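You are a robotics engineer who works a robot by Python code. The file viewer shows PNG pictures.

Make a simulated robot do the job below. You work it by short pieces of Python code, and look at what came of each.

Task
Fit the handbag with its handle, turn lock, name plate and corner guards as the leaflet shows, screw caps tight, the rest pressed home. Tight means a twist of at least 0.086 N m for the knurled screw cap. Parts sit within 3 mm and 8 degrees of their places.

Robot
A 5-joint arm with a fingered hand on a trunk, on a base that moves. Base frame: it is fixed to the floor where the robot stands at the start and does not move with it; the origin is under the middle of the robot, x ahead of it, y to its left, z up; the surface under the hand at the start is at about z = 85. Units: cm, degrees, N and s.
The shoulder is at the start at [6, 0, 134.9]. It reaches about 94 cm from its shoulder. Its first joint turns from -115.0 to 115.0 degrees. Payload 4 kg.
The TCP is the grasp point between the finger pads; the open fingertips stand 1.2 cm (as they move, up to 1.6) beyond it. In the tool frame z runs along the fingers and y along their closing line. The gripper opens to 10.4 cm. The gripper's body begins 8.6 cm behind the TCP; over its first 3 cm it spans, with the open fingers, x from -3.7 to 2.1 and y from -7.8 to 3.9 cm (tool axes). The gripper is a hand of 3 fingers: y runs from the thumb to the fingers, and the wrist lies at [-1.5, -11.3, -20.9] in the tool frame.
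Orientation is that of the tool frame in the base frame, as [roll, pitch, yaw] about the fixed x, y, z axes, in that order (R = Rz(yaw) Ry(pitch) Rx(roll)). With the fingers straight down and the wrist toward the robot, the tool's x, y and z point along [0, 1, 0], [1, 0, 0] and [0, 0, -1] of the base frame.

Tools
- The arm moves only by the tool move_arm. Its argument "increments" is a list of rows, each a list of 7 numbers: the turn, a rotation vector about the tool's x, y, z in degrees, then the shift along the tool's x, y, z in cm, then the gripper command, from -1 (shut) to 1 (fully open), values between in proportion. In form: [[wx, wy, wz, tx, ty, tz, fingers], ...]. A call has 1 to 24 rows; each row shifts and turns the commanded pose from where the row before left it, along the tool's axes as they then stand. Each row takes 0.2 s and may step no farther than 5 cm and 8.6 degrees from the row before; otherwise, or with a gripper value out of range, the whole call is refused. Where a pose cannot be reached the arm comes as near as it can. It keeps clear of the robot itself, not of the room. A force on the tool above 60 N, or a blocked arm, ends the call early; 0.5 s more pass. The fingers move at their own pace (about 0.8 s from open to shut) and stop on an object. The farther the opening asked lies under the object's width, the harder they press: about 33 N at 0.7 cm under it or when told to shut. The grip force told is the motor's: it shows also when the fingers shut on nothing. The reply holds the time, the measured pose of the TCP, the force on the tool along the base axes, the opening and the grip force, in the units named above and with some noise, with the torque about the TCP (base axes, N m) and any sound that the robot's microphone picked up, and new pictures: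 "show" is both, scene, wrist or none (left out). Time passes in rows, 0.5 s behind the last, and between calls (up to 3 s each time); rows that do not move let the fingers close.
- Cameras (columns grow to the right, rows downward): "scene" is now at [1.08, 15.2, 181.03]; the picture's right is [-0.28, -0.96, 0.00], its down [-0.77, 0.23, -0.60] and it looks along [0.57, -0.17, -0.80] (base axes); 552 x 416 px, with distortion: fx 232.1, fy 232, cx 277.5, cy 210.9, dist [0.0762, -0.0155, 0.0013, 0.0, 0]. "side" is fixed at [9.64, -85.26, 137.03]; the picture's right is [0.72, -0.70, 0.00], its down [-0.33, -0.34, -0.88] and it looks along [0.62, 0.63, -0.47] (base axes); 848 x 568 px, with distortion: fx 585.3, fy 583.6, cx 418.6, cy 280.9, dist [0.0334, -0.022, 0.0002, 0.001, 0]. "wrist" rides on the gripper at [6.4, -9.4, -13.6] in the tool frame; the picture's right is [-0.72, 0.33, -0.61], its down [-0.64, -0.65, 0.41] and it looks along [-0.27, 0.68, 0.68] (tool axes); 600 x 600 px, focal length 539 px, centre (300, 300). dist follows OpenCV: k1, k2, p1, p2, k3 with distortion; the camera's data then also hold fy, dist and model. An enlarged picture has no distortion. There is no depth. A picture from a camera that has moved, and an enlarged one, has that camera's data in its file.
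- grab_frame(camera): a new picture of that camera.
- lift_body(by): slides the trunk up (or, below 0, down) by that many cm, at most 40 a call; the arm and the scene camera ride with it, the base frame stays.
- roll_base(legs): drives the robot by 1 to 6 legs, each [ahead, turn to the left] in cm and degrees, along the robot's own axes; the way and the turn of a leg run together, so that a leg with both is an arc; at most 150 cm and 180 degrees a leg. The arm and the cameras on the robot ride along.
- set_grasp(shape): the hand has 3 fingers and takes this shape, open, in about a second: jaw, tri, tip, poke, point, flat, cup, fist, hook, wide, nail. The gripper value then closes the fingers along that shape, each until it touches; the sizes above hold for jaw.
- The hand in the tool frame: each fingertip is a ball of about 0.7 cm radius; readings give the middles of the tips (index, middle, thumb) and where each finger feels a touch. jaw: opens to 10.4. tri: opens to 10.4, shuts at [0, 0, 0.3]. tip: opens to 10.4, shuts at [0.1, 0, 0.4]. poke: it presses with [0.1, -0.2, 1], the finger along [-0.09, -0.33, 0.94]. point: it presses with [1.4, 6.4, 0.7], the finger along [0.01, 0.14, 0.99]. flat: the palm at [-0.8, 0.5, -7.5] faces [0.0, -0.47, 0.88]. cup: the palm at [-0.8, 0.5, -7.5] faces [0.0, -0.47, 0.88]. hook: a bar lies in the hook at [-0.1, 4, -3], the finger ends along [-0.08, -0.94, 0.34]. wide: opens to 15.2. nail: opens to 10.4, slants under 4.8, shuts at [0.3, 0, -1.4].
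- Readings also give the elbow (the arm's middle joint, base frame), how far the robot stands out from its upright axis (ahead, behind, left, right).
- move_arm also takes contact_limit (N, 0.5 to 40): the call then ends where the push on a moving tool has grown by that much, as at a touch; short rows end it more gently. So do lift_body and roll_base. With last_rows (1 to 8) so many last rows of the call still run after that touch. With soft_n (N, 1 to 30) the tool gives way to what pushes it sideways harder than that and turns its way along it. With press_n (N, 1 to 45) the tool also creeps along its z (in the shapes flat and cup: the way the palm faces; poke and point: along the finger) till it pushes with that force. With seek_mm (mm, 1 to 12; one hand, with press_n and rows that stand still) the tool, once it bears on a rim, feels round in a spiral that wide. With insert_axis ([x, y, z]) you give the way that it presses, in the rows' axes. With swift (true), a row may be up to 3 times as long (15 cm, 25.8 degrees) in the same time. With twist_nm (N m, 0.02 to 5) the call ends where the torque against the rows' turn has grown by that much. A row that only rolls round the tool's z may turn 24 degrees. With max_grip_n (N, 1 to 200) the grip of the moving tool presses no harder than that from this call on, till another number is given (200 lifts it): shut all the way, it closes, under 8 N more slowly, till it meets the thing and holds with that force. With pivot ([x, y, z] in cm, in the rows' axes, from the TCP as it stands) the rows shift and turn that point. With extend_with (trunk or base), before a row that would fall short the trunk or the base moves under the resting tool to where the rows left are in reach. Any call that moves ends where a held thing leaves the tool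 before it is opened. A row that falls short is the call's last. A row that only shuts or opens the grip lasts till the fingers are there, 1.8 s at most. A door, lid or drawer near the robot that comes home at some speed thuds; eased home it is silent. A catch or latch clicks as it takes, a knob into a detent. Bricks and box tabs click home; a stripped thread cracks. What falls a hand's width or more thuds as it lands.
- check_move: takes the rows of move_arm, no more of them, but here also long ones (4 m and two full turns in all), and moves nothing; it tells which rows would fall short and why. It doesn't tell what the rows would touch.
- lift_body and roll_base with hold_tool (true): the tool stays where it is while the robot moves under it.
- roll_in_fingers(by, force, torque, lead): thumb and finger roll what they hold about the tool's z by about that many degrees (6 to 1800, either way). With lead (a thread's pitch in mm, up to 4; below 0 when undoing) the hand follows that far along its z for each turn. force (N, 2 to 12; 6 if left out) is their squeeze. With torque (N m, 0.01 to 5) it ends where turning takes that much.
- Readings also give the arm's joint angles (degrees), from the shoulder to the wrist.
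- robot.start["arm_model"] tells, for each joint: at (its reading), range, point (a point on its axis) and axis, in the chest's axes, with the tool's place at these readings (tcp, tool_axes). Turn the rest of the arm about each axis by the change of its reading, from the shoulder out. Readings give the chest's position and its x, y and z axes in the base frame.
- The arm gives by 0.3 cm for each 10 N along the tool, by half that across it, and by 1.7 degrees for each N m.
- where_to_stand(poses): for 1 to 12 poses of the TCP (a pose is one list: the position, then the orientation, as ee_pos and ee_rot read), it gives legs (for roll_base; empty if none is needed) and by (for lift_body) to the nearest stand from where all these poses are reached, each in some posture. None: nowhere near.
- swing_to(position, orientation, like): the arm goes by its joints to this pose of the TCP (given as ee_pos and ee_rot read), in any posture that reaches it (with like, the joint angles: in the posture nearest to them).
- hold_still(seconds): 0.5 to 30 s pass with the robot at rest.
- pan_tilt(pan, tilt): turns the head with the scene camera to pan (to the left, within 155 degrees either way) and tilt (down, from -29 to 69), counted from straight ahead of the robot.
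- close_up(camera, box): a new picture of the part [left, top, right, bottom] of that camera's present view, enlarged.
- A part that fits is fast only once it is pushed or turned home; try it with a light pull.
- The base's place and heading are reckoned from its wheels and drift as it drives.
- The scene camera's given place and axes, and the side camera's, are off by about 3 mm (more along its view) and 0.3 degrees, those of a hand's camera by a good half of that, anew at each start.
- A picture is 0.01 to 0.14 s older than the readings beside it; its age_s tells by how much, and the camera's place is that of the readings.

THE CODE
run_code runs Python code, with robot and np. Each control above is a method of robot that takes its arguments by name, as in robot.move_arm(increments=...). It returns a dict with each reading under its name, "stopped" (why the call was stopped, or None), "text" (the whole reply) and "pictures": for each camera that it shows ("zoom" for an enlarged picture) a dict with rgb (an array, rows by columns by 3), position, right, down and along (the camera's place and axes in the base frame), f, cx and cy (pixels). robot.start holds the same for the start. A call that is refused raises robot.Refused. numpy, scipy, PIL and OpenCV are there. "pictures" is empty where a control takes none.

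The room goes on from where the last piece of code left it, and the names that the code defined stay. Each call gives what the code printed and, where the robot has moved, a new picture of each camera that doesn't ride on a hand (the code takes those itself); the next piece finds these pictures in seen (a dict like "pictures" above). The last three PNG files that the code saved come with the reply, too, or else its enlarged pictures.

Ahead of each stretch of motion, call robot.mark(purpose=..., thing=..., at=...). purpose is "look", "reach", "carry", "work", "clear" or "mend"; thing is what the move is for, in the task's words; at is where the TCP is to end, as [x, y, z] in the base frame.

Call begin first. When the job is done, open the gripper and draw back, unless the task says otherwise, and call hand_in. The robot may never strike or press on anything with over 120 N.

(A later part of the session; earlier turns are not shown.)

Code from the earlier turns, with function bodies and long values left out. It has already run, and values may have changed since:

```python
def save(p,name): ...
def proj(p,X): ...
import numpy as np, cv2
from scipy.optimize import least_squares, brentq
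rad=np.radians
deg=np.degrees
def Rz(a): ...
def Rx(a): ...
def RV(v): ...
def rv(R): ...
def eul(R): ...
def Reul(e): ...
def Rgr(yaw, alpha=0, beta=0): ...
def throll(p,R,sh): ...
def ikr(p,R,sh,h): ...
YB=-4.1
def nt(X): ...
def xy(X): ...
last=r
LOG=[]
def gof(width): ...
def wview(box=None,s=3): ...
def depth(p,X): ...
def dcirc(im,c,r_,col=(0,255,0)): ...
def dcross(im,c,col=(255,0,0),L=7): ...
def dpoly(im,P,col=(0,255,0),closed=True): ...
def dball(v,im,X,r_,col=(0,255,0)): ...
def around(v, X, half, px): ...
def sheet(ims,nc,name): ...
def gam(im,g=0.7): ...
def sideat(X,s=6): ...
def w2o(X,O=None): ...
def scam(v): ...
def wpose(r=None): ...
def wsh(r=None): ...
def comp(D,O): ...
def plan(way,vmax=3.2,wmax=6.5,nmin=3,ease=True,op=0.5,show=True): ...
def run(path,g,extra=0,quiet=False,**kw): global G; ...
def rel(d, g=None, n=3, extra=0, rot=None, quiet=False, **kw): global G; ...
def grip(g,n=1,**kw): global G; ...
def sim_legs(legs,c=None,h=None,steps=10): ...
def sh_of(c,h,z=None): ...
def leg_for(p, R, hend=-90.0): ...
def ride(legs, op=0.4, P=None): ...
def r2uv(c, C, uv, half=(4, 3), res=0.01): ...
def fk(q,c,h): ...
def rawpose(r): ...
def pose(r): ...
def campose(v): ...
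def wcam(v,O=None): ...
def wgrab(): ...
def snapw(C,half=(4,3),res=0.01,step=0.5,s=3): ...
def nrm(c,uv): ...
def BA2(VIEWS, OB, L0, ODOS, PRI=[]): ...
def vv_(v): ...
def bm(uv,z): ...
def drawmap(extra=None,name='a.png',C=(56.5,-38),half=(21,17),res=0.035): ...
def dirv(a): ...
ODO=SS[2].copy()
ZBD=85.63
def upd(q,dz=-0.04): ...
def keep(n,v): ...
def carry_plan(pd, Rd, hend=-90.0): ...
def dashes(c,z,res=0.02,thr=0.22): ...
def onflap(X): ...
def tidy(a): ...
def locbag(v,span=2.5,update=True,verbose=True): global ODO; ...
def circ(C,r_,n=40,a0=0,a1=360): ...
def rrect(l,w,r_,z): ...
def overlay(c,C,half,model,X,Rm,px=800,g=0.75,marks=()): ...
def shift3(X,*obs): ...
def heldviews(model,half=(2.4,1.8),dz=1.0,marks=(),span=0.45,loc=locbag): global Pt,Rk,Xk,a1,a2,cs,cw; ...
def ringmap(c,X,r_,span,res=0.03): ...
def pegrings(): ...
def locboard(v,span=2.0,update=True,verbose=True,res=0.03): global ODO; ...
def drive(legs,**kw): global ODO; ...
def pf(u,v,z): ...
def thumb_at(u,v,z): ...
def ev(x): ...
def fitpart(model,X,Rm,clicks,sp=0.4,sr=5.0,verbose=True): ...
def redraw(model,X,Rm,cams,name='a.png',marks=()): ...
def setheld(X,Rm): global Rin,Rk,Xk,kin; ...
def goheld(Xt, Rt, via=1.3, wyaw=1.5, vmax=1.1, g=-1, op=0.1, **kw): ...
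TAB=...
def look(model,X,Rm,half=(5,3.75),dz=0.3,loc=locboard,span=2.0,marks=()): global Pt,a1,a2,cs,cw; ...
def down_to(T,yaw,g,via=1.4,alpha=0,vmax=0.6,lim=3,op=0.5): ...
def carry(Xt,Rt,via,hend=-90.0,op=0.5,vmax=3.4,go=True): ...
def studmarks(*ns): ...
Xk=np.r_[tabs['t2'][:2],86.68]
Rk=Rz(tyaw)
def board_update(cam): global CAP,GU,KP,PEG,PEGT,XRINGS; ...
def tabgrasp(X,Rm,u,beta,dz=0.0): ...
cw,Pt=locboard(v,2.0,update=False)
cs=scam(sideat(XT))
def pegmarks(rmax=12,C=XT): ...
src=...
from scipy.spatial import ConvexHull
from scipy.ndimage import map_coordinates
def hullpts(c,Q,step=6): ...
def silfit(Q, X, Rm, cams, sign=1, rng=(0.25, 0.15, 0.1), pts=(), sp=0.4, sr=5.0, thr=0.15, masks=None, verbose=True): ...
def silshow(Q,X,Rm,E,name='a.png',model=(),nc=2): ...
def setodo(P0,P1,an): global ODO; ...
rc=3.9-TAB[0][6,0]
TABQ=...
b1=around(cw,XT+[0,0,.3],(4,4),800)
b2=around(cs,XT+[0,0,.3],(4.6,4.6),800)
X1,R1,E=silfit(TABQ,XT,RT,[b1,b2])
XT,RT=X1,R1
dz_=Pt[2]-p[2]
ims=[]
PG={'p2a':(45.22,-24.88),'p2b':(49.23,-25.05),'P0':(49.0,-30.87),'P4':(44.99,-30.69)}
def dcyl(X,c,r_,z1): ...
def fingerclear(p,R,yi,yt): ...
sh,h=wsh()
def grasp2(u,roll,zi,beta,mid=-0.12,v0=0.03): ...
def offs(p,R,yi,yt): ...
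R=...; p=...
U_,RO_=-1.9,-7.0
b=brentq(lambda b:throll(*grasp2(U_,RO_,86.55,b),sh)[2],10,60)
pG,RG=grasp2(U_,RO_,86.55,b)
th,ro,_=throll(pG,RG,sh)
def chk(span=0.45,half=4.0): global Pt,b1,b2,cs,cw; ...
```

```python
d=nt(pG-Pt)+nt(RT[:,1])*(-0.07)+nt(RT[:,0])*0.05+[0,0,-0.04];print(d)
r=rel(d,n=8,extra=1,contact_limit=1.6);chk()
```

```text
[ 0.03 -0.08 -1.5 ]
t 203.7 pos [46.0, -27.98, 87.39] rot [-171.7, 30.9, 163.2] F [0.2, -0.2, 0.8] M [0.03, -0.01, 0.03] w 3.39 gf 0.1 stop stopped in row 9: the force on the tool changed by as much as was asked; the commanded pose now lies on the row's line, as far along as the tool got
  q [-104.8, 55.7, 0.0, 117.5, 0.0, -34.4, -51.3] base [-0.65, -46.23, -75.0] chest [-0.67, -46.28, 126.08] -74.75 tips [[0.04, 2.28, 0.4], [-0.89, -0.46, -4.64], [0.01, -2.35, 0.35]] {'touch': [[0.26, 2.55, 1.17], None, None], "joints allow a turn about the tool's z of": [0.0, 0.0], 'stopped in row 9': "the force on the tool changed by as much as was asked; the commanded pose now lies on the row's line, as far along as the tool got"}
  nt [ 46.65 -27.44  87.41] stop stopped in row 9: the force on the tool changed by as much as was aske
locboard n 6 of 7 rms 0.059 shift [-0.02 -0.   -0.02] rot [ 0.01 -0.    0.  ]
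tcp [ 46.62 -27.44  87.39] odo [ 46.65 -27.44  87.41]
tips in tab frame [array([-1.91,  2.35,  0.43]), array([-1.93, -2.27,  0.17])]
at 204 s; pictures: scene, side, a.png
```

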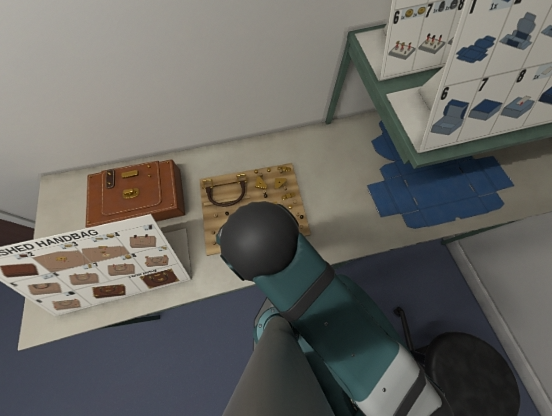

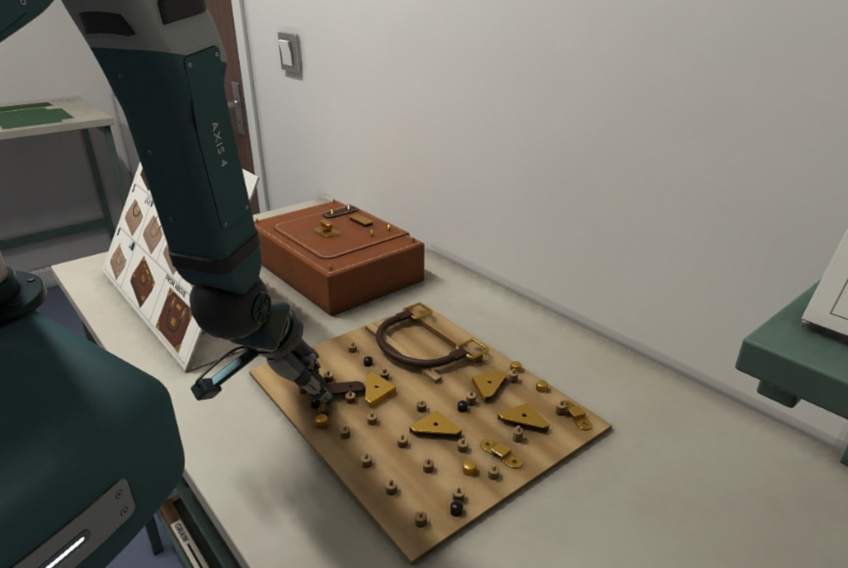

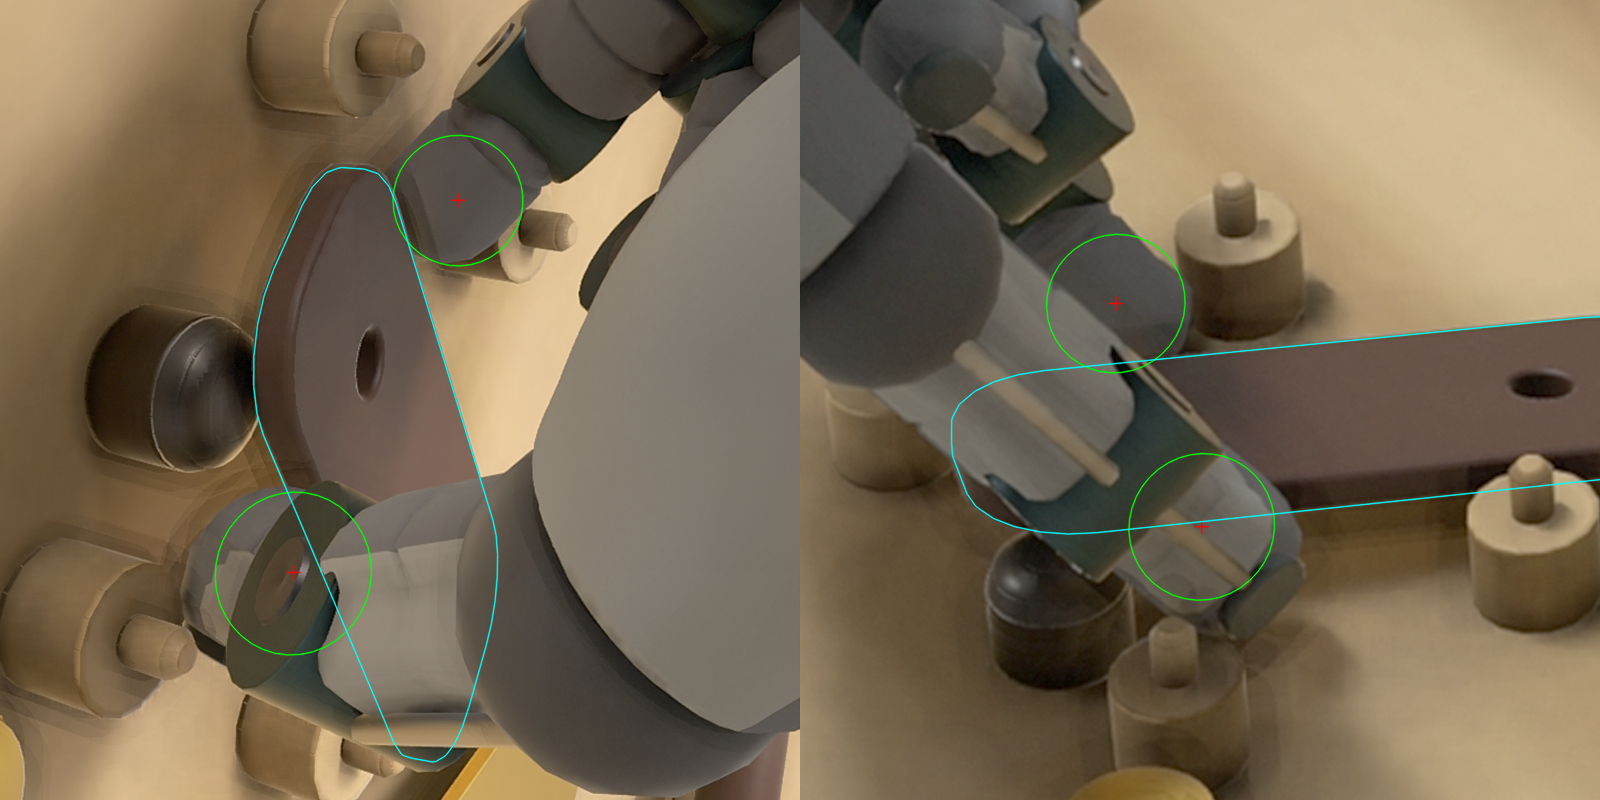

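```python
for r in LOG:
    if 156<r['time_s']<188 or 35<r['time_s']<49: print(r['time_s'],nt(pose(r)[0]).round(2),r['gripper_width'],r['grasp_force'],r['force'],r['fingertips'],r.get('touch'),(r['stopped'] or '')[:60],r.get('heard'))
p,R=wpose();print('touch at',nt(Pt+R@np.array(last['touch'][0])))
for c,nm in ((cw,'a.png'),(cs,'b.png')):
    save(gam(around(c,XT+RT@[-1.7,0,0.4],(3.6,3.6),1200)['rgb'],0.55),nm)
```

```text
35.7 [ 56.06 -19.44  87.29] 4.12 0.1 [0.4, 0.3, -0.4] [[-0.06, 2.85, 0.41], [-0.93, -0.41, -4.66], [0.03, -2.82, 0.28]] None  None
37.2 [ 56.05 -19.44  87.28] 3.12 9.7 [-0.2, 0.2, 0.4] [[0.07, 2.31, 0.35], [-0.87, -0.36, -5.37], [-0.02, -2.13, 0.29]] [[0.1, 1.84, 0.41], None, [0.0, -1.45, 0.3]]  None
38.4 [ 56.13 -19.43  89.29] 3.16 9.8 [-0.1, -0.5, -0.1] [[0.07, 2.31, 0.35], [-0.85, -0.21, -5.79], [-0.02, -2.13, 0.29]] [[0.13, 1.93, 0.38], None, [-0.04, -1.52, 0.35]]  None
40.6 [ 67.98 -19.13  99.42] 3.14 10.7 [-0.3, -0.2, -0.4] [[0.07, 2.31, 0.35], [-0.85, -0.21, -5.79], [-0.02, -2.13, 0.29]] [[0.13, 1.92, 0.39], None, [-0.01, -1.54, 0.35]]  None
42.4 [67.91  6.31 99.36] 3.14 9.6 [0.0, 0.0, -0.2] [[0.02, 2.2, 0.34], [-1.03, -0.16, -5.89], [0.07, -2.15, 0.29]] [[0.09, 1.81, 0.37], None, [0.09, -1.62, 0.29]]  None
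42.9 [67.92  6.3  99.36] 3.14 9.7 [-1.0, 0.3, -0.9] [[0.02, 2.2, 0.34], [-1.03, -0.16, -5.89], [0.07, -2.15, 0.29]] [[0.04, 1.81, 0.45], None, [0.14, -1.59, 0.35]]  None
44.5 [68.34  6.95 94.99] 3.12 10.3 [0.7, -0.4, 0.4] [[0.01, 2.18, 0.34], [-1.03, -0.16, -5.89], [0.07, -2.15, 0.29]] [[0.02, 1.82, 0.35], None, [-0.01, -1.6, 0.27]]  None
46.3 [68.35  6.94 94.47] 3.12 10.6 [-0.2, -0.7, 0.3] [[0.05, 2.18, 0.36], [-1.03, -0.16, -5.89], [-0.08, -2.14, 0.25]] [[0.12, 1.86, 0.36], None, [0.04, -1.62, 0.33]] stopped in row 6: the force on the tool changed by as much a None
47.0 [68.41  7.04 94.53] 3.12 9.7 [1.2, -0.4, 1.6] [[0.05, 2.18, 0.36], [-1.03, -0.16, -5.89], [-0.08, -2.14, 0.25]] [[0.02, 1.81, 0.4], None, [0.12, -1.73, 0.36]]  None
48.8 [68.35  7.04 94.49] 4.38 0.1 [-0.5, 0.2, 0.9] [[0.0, 2.88, 0.41], [-1.03, -0.16, -5.89], [0.05, -2.81, 0.23]] [[0.23, 3.08, 1.23], None, None]  None
157.8 [ 46.98 -16.66  89.89] 8.49 0.0 [-0.2, 0.1, -0.3] [[0.62, 4.96, 0.42], [-1.16, 5.0, 0.38], [0.04, -5.18, 0.3]] None  None
159.5 [ 47.7  -16.81  87.31] 8.49 0.0 [0.7, -0.2, -0.9] [[0.62, 4.96, 0.42], [-1.16, 5.0, 0.38], [0.04, -5.18, 0.3]] None  None
161.0 [ 47.61 -16.81  87.36] 7.07 9.0 [-2.1, 0.9, 0.1] [[0.63, 4.14, 0.35], [-1.1, 4.35, 0.42], [-0.05, -4.56, 0.28]] [[0.33, 3.62, 0.43], [-1.01, 3.72, 0.43], [-0.01, -3.98, 0.28]]  None
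162.3 [ 47.66 -16.91  89.26] 7.03 9.0 [0.6, -0.3, -0.6] [[0.63, 4.14, 0.35], [-1.1, 4.35, 0.42], [-0.05, -4.56, 0.28]] [[0.38, 3.66, 0.37], [-1.13, 3.78, 0.3], [0.01, -4.08, 0.28]]  None
165.3 [ 76.31 -13.77  98.91] 7.42 8.9 [0.0, 0.4, 0.0] [[0.63, 4.1, 0.47], [-1.1, 4.35, 0.42], [-0.05, -4.56, 0.28]] [[0.36, 3.68, 0.4], [-0.99, 3.74, 0.41], [-0.04, -3.91, 0.33]]  None
167.6 [75.23 15.55 98.9 ] 7.27 8.8 [-1.3, 0.8, 0.1] [[0.63, 4.1, 0.47], [-1.1, 4.35, 0.42], [0.06, -4.45, 0.26]] [[0.43, 3.76, 0.4], [-0.99, 3.78, 0.34], [0.01, -3.96, 0.31]]  None
169.2 [75.2  15.28 95.54] 7.58 9.3 [0.1, 0.7, 0.2] [[0.63, 4.1, 0.47], [-1.1, 4.35, 0.42], [-0.03, -4.45, 0.32]] [[0.45, 3.78, 0.33], [-1.03, 3.77, 0.41], [0.03, -3.95, 0.3]]  None
171.6 [75.31 15.25 94.6 ] 7.58 9.1 [-0.5, -0.5, 0.1] [[0.63, 4.1, 0.47], [-1.1, 4.35, 0.42], [-0.03, -4.45, 0.32]] [[0.46, 3.69, 0.34], [-1.03, 3.86, 0.44], [-0.02, -4.16, 0.42]] stopped in row 9: the force on the tool changed by as much a None
173.0 [75.29 15.26 94.64] 8.72 0.0 [0.0, 0.2, 0.7] [[0.53, 4.94, 0.53], [-1.13, 5.01, 0.37], [-0.04, -5.06, 0.23]] None  None
174.5 [ 70.16  15.1  100.7 ] 8.81 0.0 [0.0, 0.2, -0.6] [[0.55, 5.05, 0.41], [-1.13, 5.01, 0.37], [-0.04, -5.06, 0.23]] None  None
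176.8 [ 72.11 -19.29 100.59] 8.81 0.0 [-0.2, 1.4, 0.4] [[0.55, 5.05, 0.41], [-1.13, 5.01, 0.37], [-0.04, -5.06, 0.23]] None  None
179.3 [ 47.73 -22.16  90.18] 8.81 0.0 [0.5, 0.2, -0.3] [[0.55, 5.05, 0.41], [-1.13, 5.01, 0.37], [-0.04, -5.06, 0.23]] None  None
181.0 [ 48.16 -22.34  87.2 ] 8.81 0.1 [-0.3, 0.6, -1.2] [[0.55, 5.05, 0.41], [-1.13, 5.01, 0.37], [-0.04, -5.06, 0.23]] None  None
182.5 [ 48.12 -22.38  87.15] 7.23 9.1 [-0.8, -0.8, 0.4] [[0.53, 4.35, 0.4], [-1.11, 4.2, 0.38], [-0.01, -4.33, 0.31]] [[0.42, 3.91, 0.04], [-1.01, 3.94, -0.24], [-0.02, -3.74, 0.19]]  None
184.0 [ 48.25 -22.36  88.54] 2.95 0.0 [-0.4, 0.2, -0.4] [[0.58, 2.15, 0.38], [-1.02, 2.23, 0.35], [0.0, -2.39, 0.34]] None stopped in row 3: the held thing left the tool; the commande None
187.1 [ 76.84 -19.96  98.5 ] 0.0 9.3 [0.3, -0.2, -0.6] [[0.57, 0.23, 0.4], [-1.14, 0.09, 0.26], [-0.12, -0.54, 0.22]] None  None
touch at [ 47.82 -25.34  85.95]
at 204 s; pictures: a.png, b.png
```

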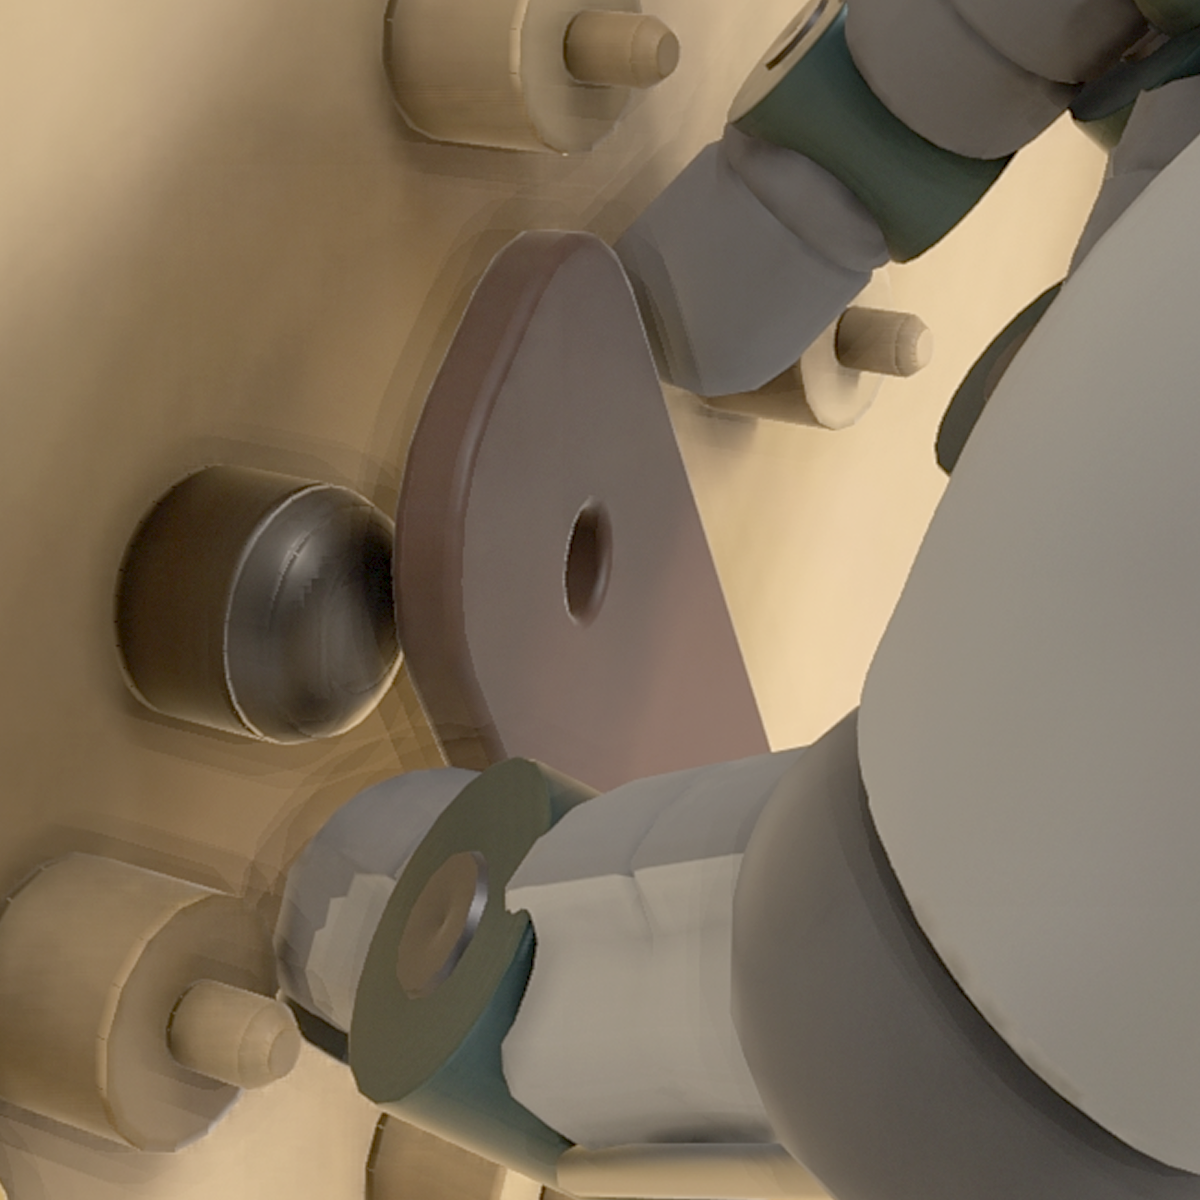

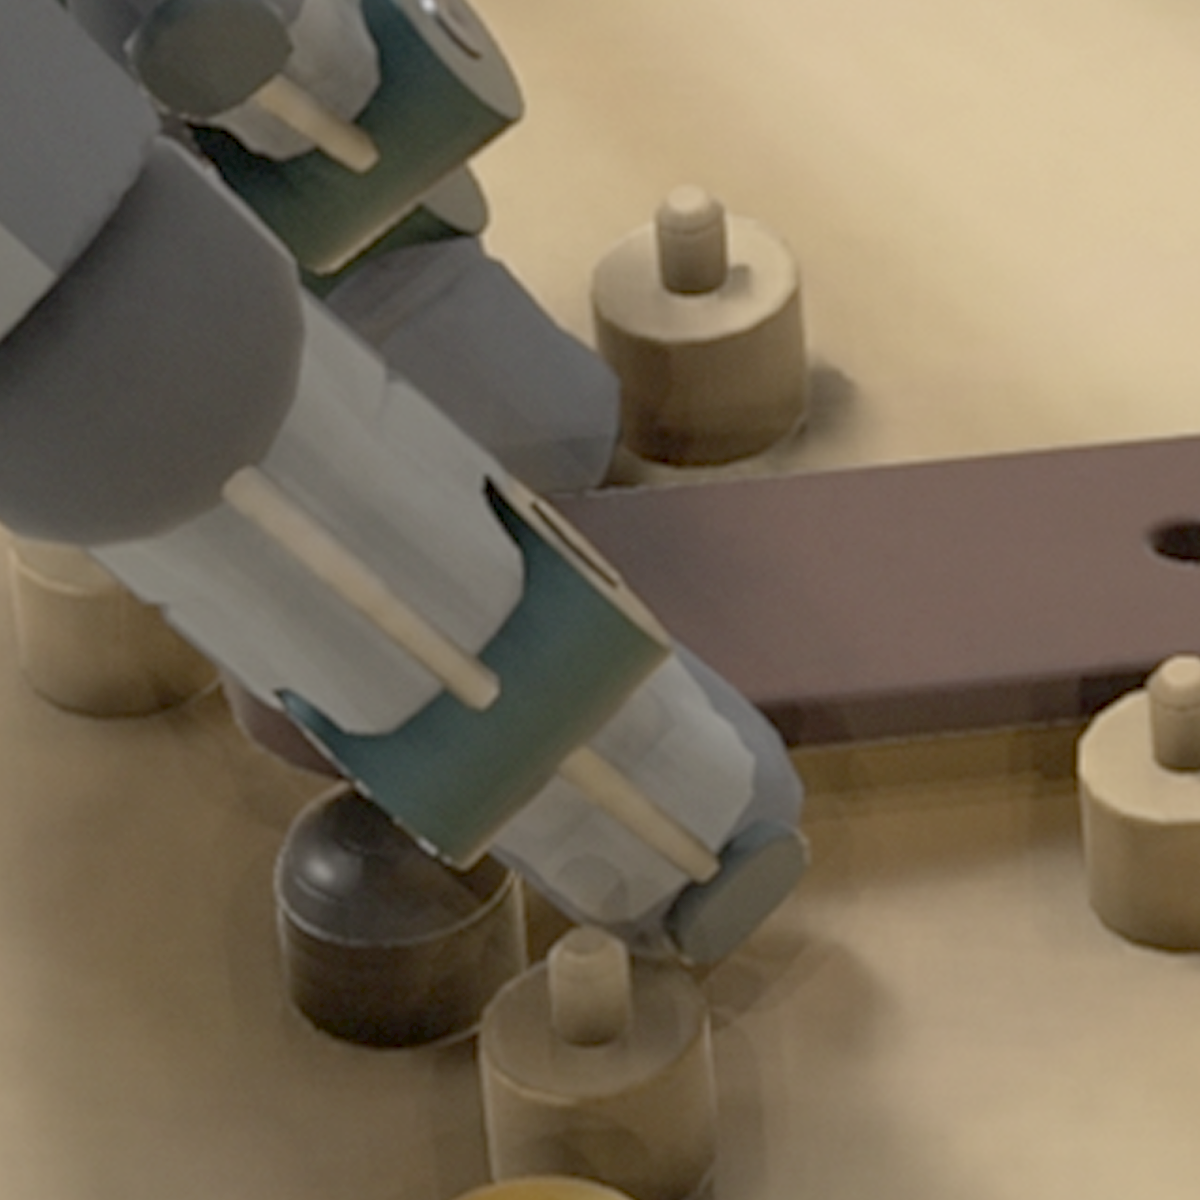

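```python
r=grip(-1,2,max_grip_n=5)
def held():
    p,R=wpose();print('touch',last.get('touch'),'tips',last['fingertips'],'w',last['gripper_width'])
held();chk()
b1=around(cw,XT+[0,0,.3],(4.6,4.6),800);b2=around(cs,XT+[0,0,.3],(4.8,4.8),800)
X1,R1,E=silfit(TABQ,XT,RT,[b1,b2]);silshow(TABQ,X1,R1,E,'b.png',model=TAB[2:4])
```

```text
t 204.9 pos [46.01, -27.99, 87.38] rot [-171.7, 30.9, 163.2] F [-0.2, 0.3, 0.0] M [0.0, -0.02, -0.01] w 2.83 gf 3.5 stop None
  q [-104.8, 55.7, 0.0, 117.5, 0.0, -34.4, -51.3] base [-0.65, -46.22, -74.9] chest [-0.66, -46.27, 126.09] -74.75 tips [[0.05, 2.05, 0.39], [-0.95, -0.43, -5.29], [0.05, -1.95, 0.33]] {'mean force': [0.03, -0.02, 0.43], 'touch': [[0.18, 1.58, 0.47], None, [0.0, -1.36, 0.38]], "joints allow a turn about the tool's z of": [0.0, 0.0]}
touch [[0.18, 1.58, 0.47], None, [0.0, -1.36, 0.38]] tips [[0.05, 2.05, 0.39], [-0.95, -0.43, -5.29], [0.05, -1.95, 0.33]] w 2.83
locboard n 6 of 7 rms 0.024 shift [ 0.04 -0.   -0.06] rot [-0.01  0.    0.  ]
tcp [ 46.69 -27.45  87.34] odo [ 46.66 -27.44  87.41]
tips in tab frame [array([-1.86,  2.15,  0.38]), array([-1.9 , -1.84,  0.16])]
silfit n [81, 117] med 0.008 -> at [ 48.51 -28.22  86.31] euler [-13.84   5.98 -22.09]
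at 205 s; pictures: scene, side, a.png, b.png
```

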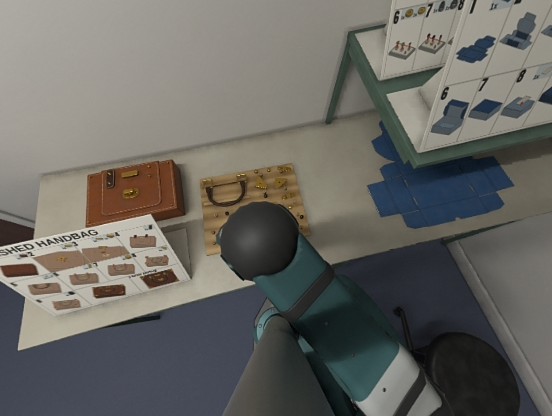

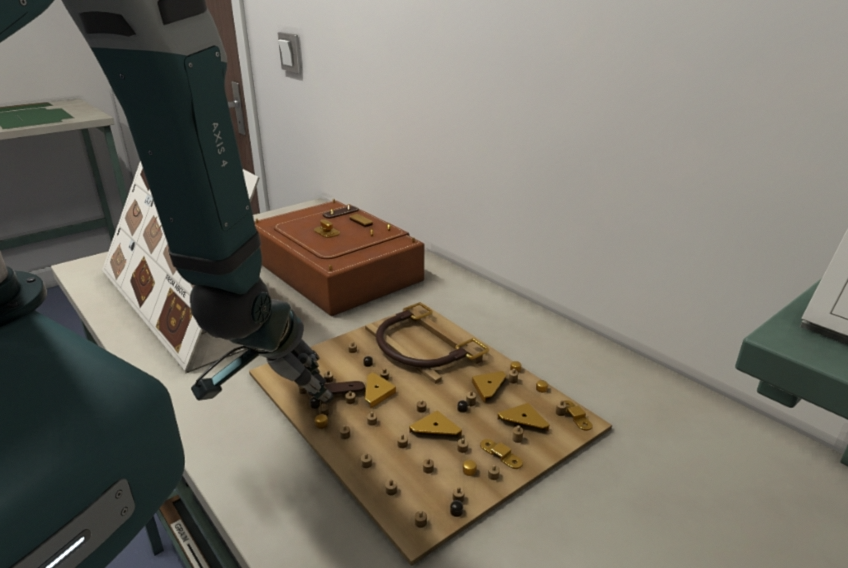

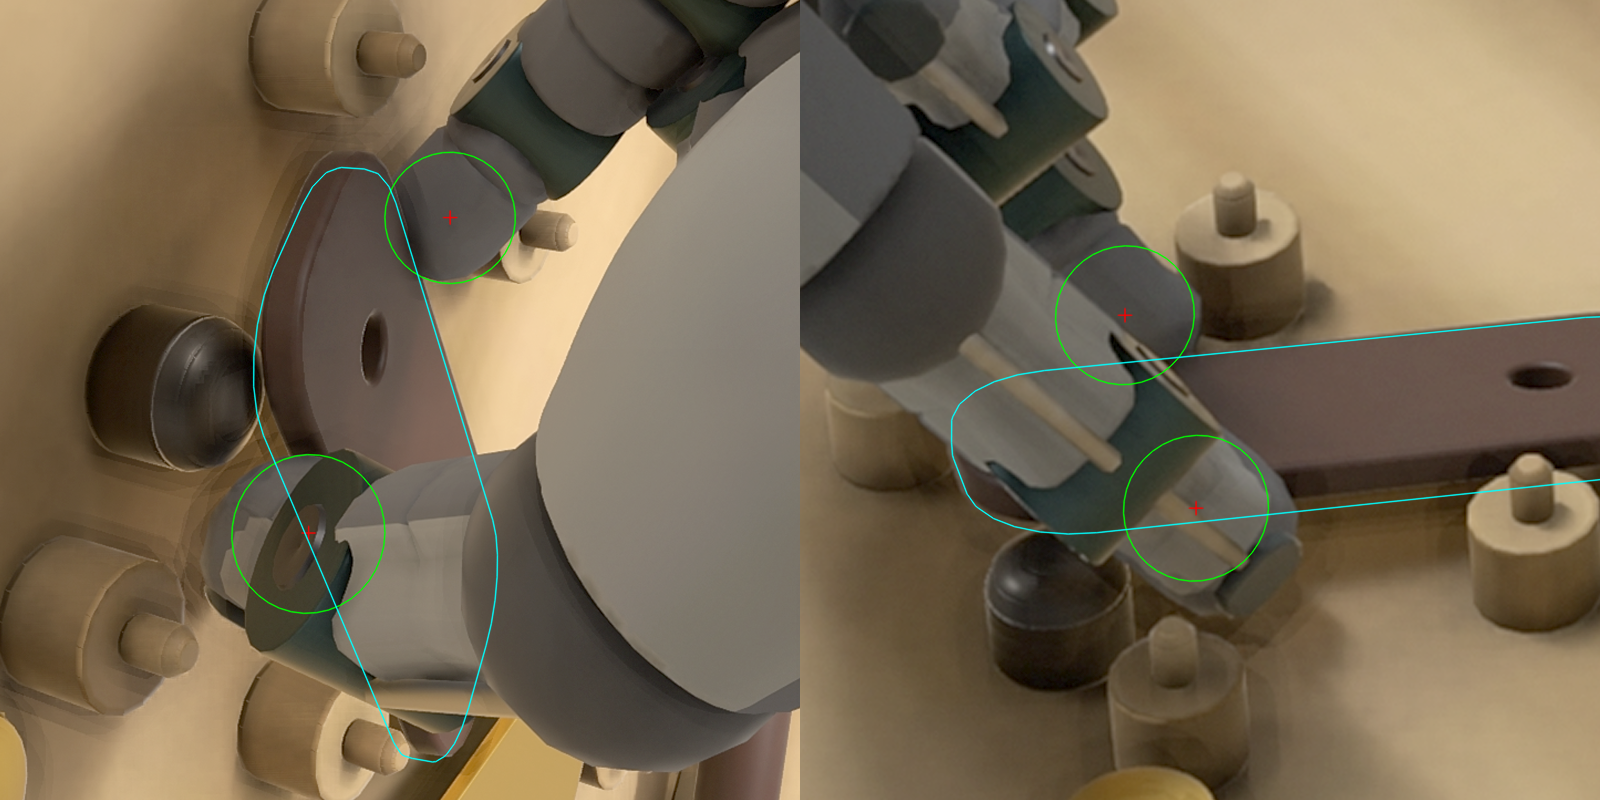

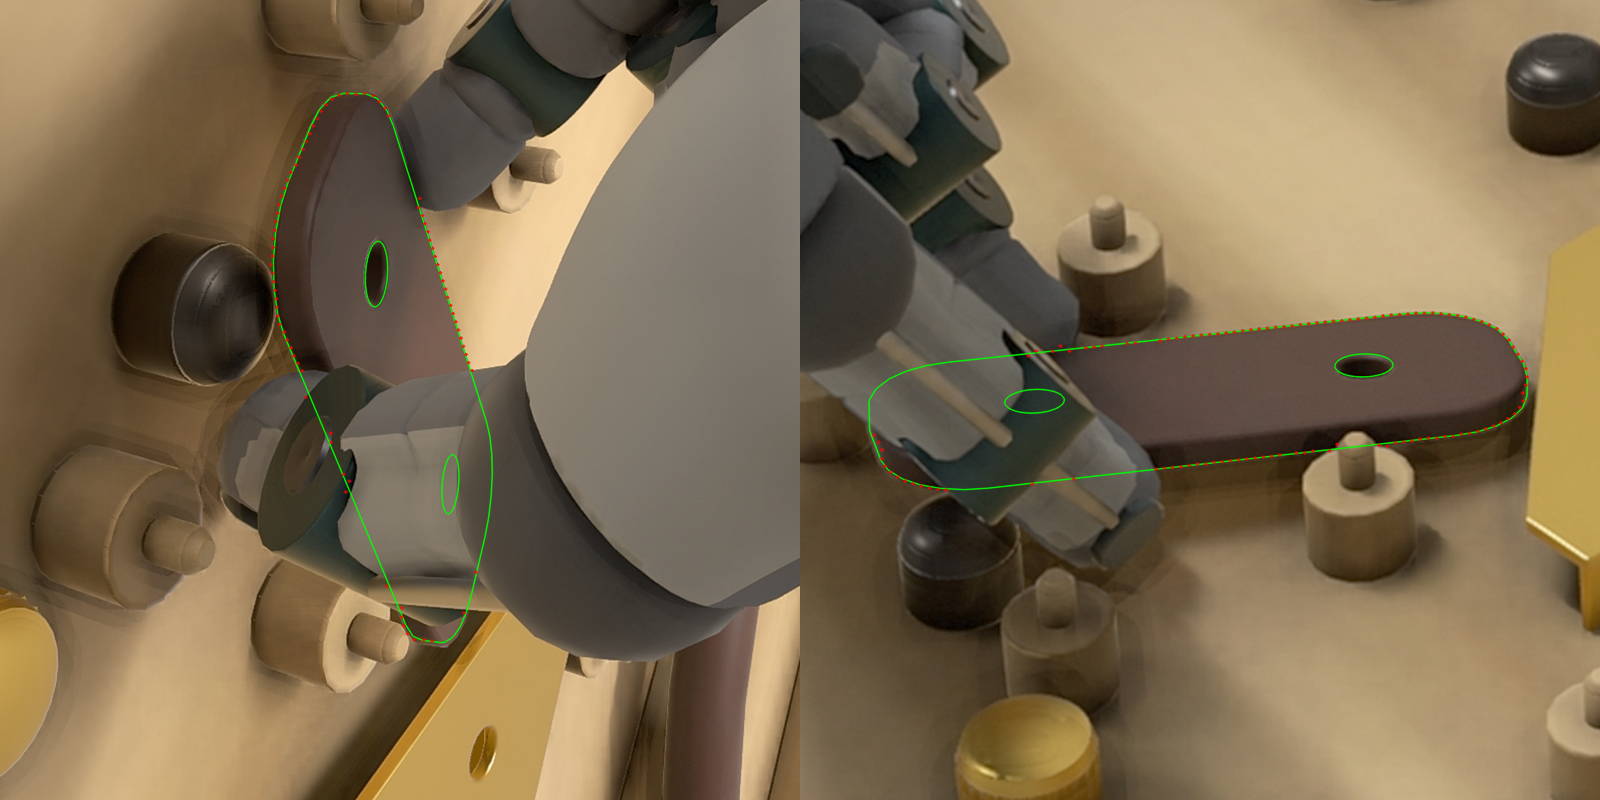

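```python
p,R=wpose();kin=R.T@(X1-Pt);Rin=R.T@R1;print(kin,eul(Rin))
r=rel([-0.1,0.05,1.5],n=5,extra=1);held()
def tabcheck(loc=locboard,span=0.45,side=True,half=4.8,rng=(0.5,0.3,0.15,0.1),sr=8.0):
    global cw,cs,Pt,b1,b2,Xk,Rk,kin,Rin,E
    v=wview()
    if loc: cw,Pt=loc(v,span,update=False)
    else: cw,Pt=wcam(v),wpose()[0]
    p,R=wpose();Xk=Pt+R@kin;Rk=R@Rin;cams=[around(cw,Xk,(half,half),800)]
    if side: cs=scam(sideat(Xk));cams.append(around(cs,Xk,(half,half),800))
    Xk,Rk,E=silfit(TABQ,Xk,Rk,cams,rng=rng,sr=sr);silshow(TABQ,Xk,Rk,E,'a.png',model=TAB[2:4])
    print('tips in tab frame',[(Rk.T@(Pt+R@np.array(f)-Xk)-[0,0,0.2]).round(2) for f in (last['fingertips'][0],last['fingertips'][2])],'turn in hand',rv(R.T@Rk@Rin.T))
tabcheck()
```

```text
[-1.15  0.04  1.91] [ 172.84  -37.31 -179.09]
t 206.5 pos [45.86, -28.06, 88.87] rot [-171.8, 30.8, 163.3] F [0.5, -0.2, -0.5] M [0.03, -0.01, 0.0] w 2.8 gf 4.6 stop None
  q [-104.9, 53.0, 0.0, 119.0, 0.0, -33.2, -51.2] base [-0.65, -46.22, -74.9] chest [-0.65, -46.27, 126.09] -74.75 tips [[0.05, 2.05, 0.39], [-0.92, -0.34, -5.43], [0.05, -1.95, 0.33]] {'touch': [[0.03, 1.56, 0.54], None, [0.15, -1.36, 0.29]], "joints allow a turn about the tool's z of": [0.0, 0.0]}
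  nt [ 46.53 -27.45  88.94] stop None
touch [[0.03, 1.56, 0.54], None, [0.15, -1.36, 0.29]] tips [[0.05, 2.05, 0.39], [-0.92, -0.34, -5.43], [0.05, -1.95, 0.33]] w 2.8
locboard n 6 of 7 rms 0.046 shift [ 0.09  0.1  -0.01] rot [ 0.    0.01 -0.01]
silfit n [81, 123] med 0.005 -> at [ 48.3  -28.15  87.77] euler [-14.03   9.65 -23.44]
tips in tab frame [array([-1.86,  1.93,  0.53]), array([-1.79, -2.04,  0.12])] turn in hand [0.58 3.74 0.75]
at 207 s; pictures: scene, side, a.png
```

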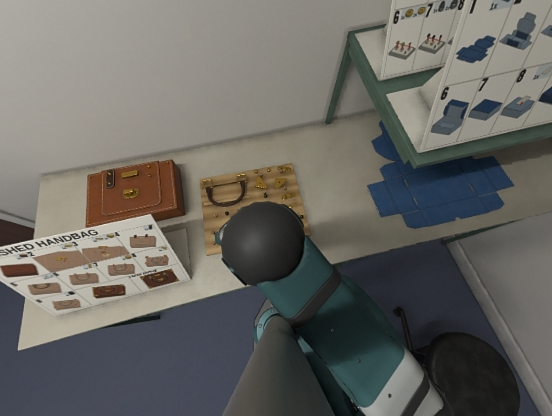

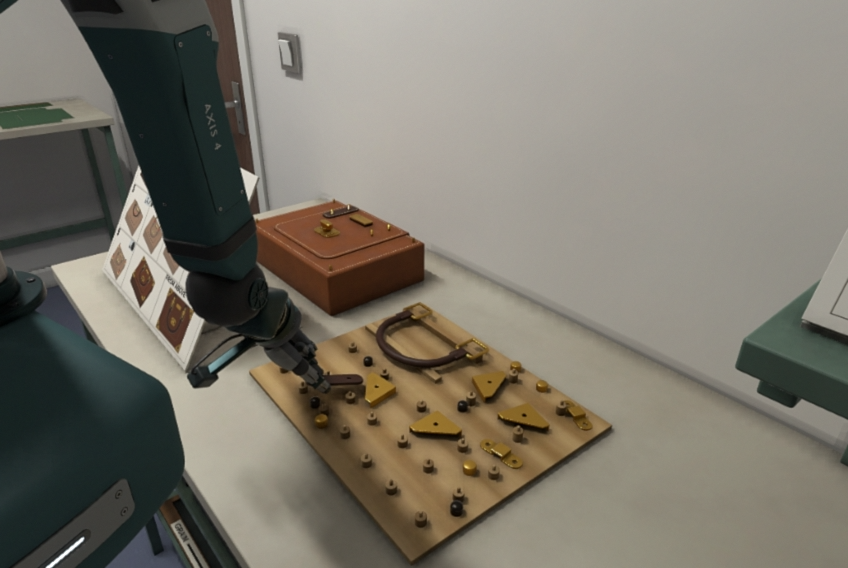

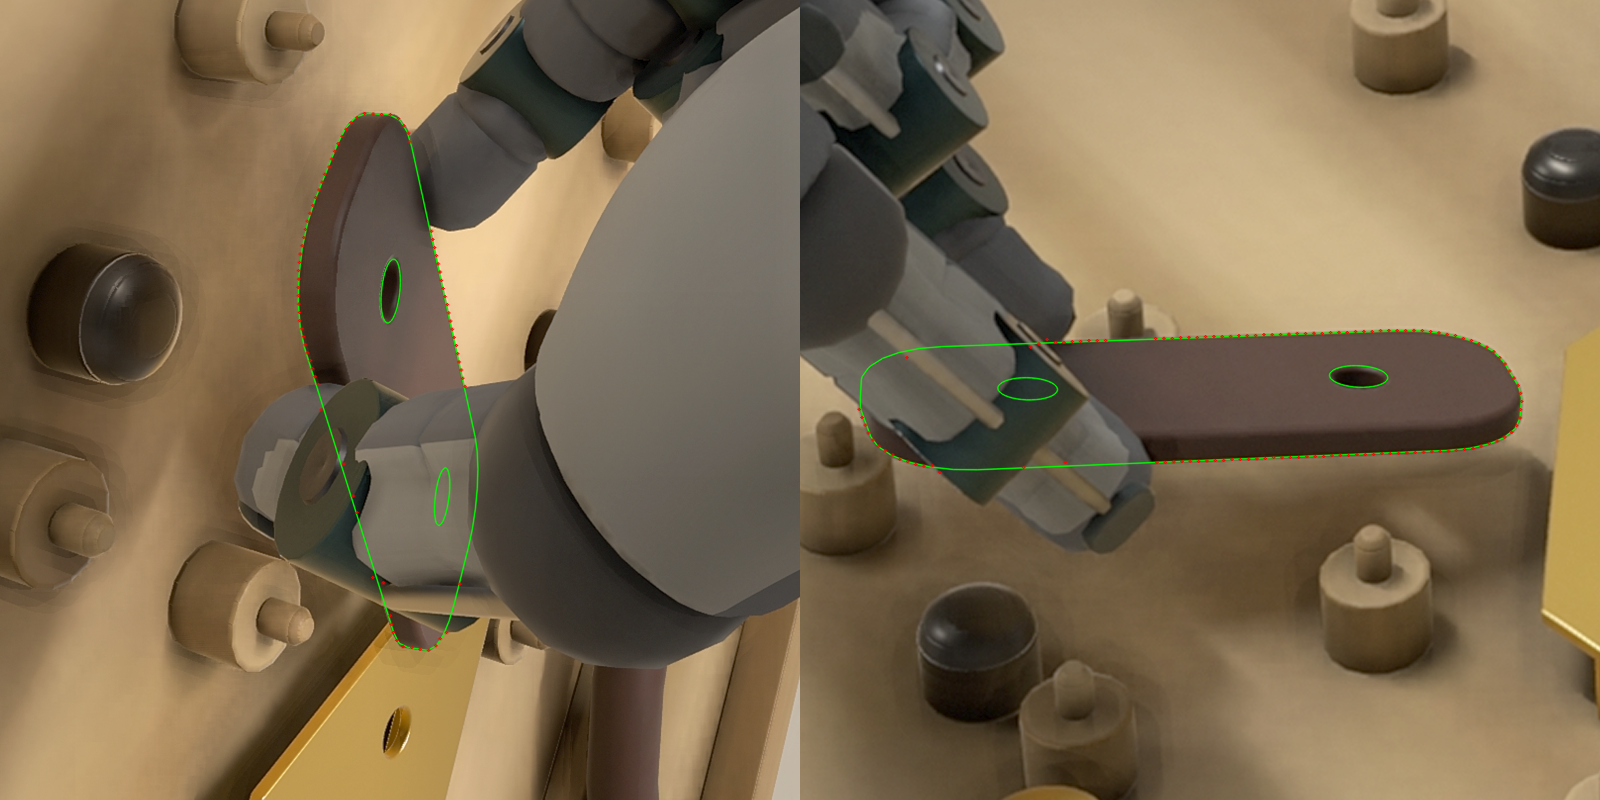

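```python
setheld(Xk,Rk);sh,h=wsh()
def lean_at(p,beta,alpha=0):
    f=lambda y:throll(p,Rgr(y,alpha,beta),sh)[2]
    a0=deg(np.arctan2(*(p-sh)[[1,0]]));y=brentq(f,a0-80,a0+80);R=Rgr(y,alpha,beta);th,ro,_=throll(p,R,sh);return R,th,ro,y
pa=xy([54,-60.5,92.0])
for b in (-55,55):
    R,th,ro,y=lean_at(pa,b);print(b,th,ro,y-YB,'tab long axis',nt((R@Rin)[:,0]))
R,th,ro,y=lean_at(pa,55)
if ro<0: R,th,ro,y=lean_at(pa,-55)
SB_=55 if lean_at(pa,55)[2]>0 else -55
path=plan([(xy([48,-35,92.3]),38,-30),(xy([53,-56,94.3]),38,18),(pa,th,ro)],vmax=4.0,wmax=7.5,op=0.35)
print([ (nt(p).round(1).tolist(),round(float((TABQ@(R@Rin).T+p+R@kin)[:,2].min()),1)) for p,R in path])
print(ikr(*path[-1],sh,h))
```

```text
-55 62.73717622749338 67.14981530238653 -60.98662879121759 tab long axis [ 0.08  0.08 -0.99]
55 62.73635174291044 -67.14963626107014 40.84388120787837 tab long axis [ 0.61 -0.75  0.24]
rows 27 clear {'fore': 22.3, 'upper': 42.0, 'hand': 13.6, 'cam': 21.5, 'tip': 18.0, 'fing': 13.2} qmin [-104.   43.  119.  -68.  -49.   39.] qmax [-60.7  62.3 124.6 -22.6  67.1  41.5]
[([46.6, -28.1, 89.3], 87.2), ([46.9, -29.4, 90.1], 87.7), ([47.2, -31.1, 91.0], 88.3), ([47.6, -32.8, 91.7], 88.8), ([47.9, -34.7, 92.2], 89.1), ([48.4, -36.7, 92.6], 89.2), ([48.9, -39.0, 92.9], 89.3), ([49.5, -41.5, 93.2], 89.4), ([50.1, -44.1, 93.5], 89.4), ([50.7, -46.8, 93.7], 89.4), ([51.4, -49.3, 93.9], 89.4), ([51.9, -51.6, 94.1], 89.4), ([52.4, -53.5, 94.2], 89.3), ([52.8, -55.0, 94.3], 89.2), ([53.0, -56.0, 94.3], 89.1), ([53.2, -56.7, 94.3], 88.9), ([53.3, -57.3, 94.2], 88.8), ([53.4, -57.9, 94.1], 88.5), ([53.5, -58.5, 94.0], 88.3), ([53.7, -59.0, 93.9], 88.0), ([53.8, -59.4, 93.7], 87.8), ([53.8, -59.8, 93.4], 87.5), ([53.9, -60.1, 93.1], 87.2), ([54.0, -60.3, 92.8], 86.9), ([54.0, -60.4, 92.5], 86.5),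 ([54.0, -60.5, 92.2], 86.3), ([54.0, -60.5, 92.0], 86.2)]
{'q': array([-60.7 ,  62.29, 123.37, -68.36,  67.15]), 'off': np.float64(0.00044734900150969313), 'D': np.float64(39.498744614677015), 'elbow': array([ 28.39, -61.49, 138.43]), 'wrist': array([ 28.43, -61.5 , 102.77]), 'az': np.float64(-17.698062872270732), 'th': np.float64(62.73717622749338)}
at 207 s; pictures: none, as the robot has not moved
```

```python
R,th,ro,y=lean_at(pa,-58)
path=plan([(xy([48,-37,92.6]),38,-32),(xy([52.5,-55,94.3]),39,14),(pa,th,ro)],vmax=4.0,wmax=7.0,op=0.35)
robot.mark(purpose='mend',thing='leather tab (turn it face up)',at=[float(x) for x in w2o(pa)])
r=run(path,-1);held()
if not r['stopped']: tabcheck(loc=None,rng=(0.9,0.5,0.3,0.15,0.1),sr=15)
```

```text
rows 27 clear {'fore': 22.6, 'upper': 42.2, 'hand': 14.0, 'cam': 21.8, 'tip': 18.3, 'fing': 13.6} qmin [-104.   43.  120.  -72.  -49.   39.] qmax [-60.7  64.  125.  -24.5  69.4  41.3]
STOPPED stopped in row 4: the held thing left the tool; the commanded pose is now the measured one
  nt [ 46.89 -30.76  90.44] err [-7.11 29.74 -1.56] rot err [-100.25   13.85   99.57]
touch None tips [[-0.04, 1.55, 0.37], [-0.87, -0.4, -4.86], [0.01, -1.3, 0.27]] w 1.27
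at 208 s; pictures: scene, side
```

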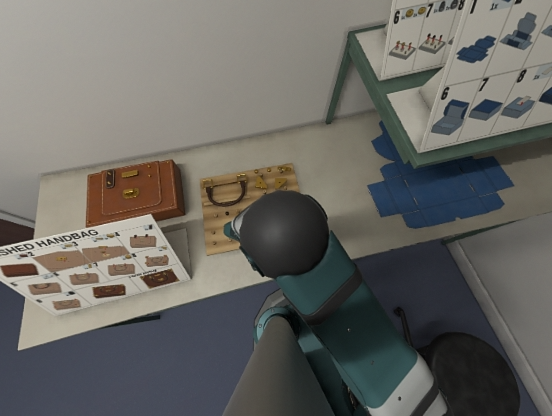

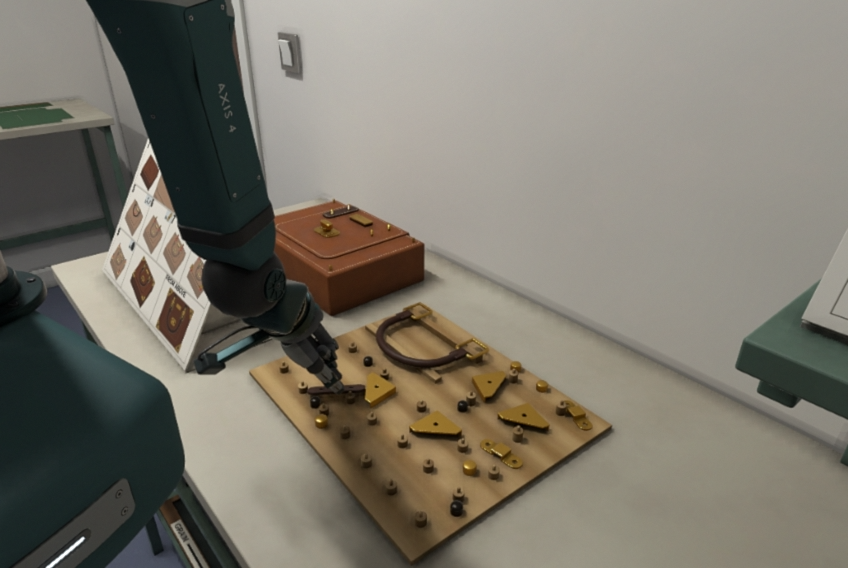

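```python
v=wview();cw,Pt=locboard(v,0.6,update=False);cs=scam(sideat(XT))
save(gam(around(cw,XT,(6,6),1200)['rgb'],0.6),'a.png');save(gam(around(cs,XT,(7,5),1400)['rgb'],0.6),'b.png');print(last['text'][-600:])
```

```text
locboard n 9 of 10 rms 0.057 shift [ 0.1  -0.09  0.  ] rot [ 0.03 -0.   -0.22]
 tip
fingertips: [[-0.04, 1.55, 0.37], [-0.87, -0.4, -4.86], [0.01, -1.3, 0.27]]
joint angles: [-100.8, 49.4, 0.0, 121.6, 0.0, -30.8, -44.3]
elbow: [25.97, -39.82, 145.12]
joints allow a turn about the tool's z of: [0.0, 0.0]
trunk travel left (down, up): [-77.3, 21.7]
robot x, y, heading: [-0.65, -46.21, -74.9]
stands out: [28.6, 28.6, 52.9, 32.6]
chest position: [-0.64, -46.22, 126.09]
chest axes: [[0.2631, -0.9648, 0.0003], [0.9648, 0.2631, -0.0005], [0.0004, 0.0004, 1.0]]
head pan, tilt: [60.0, 68.8]
stopped in row 4: the held thing left the tool; the commanded pose is now the measured one
at 208 s; pictures: a.png, b.png
```

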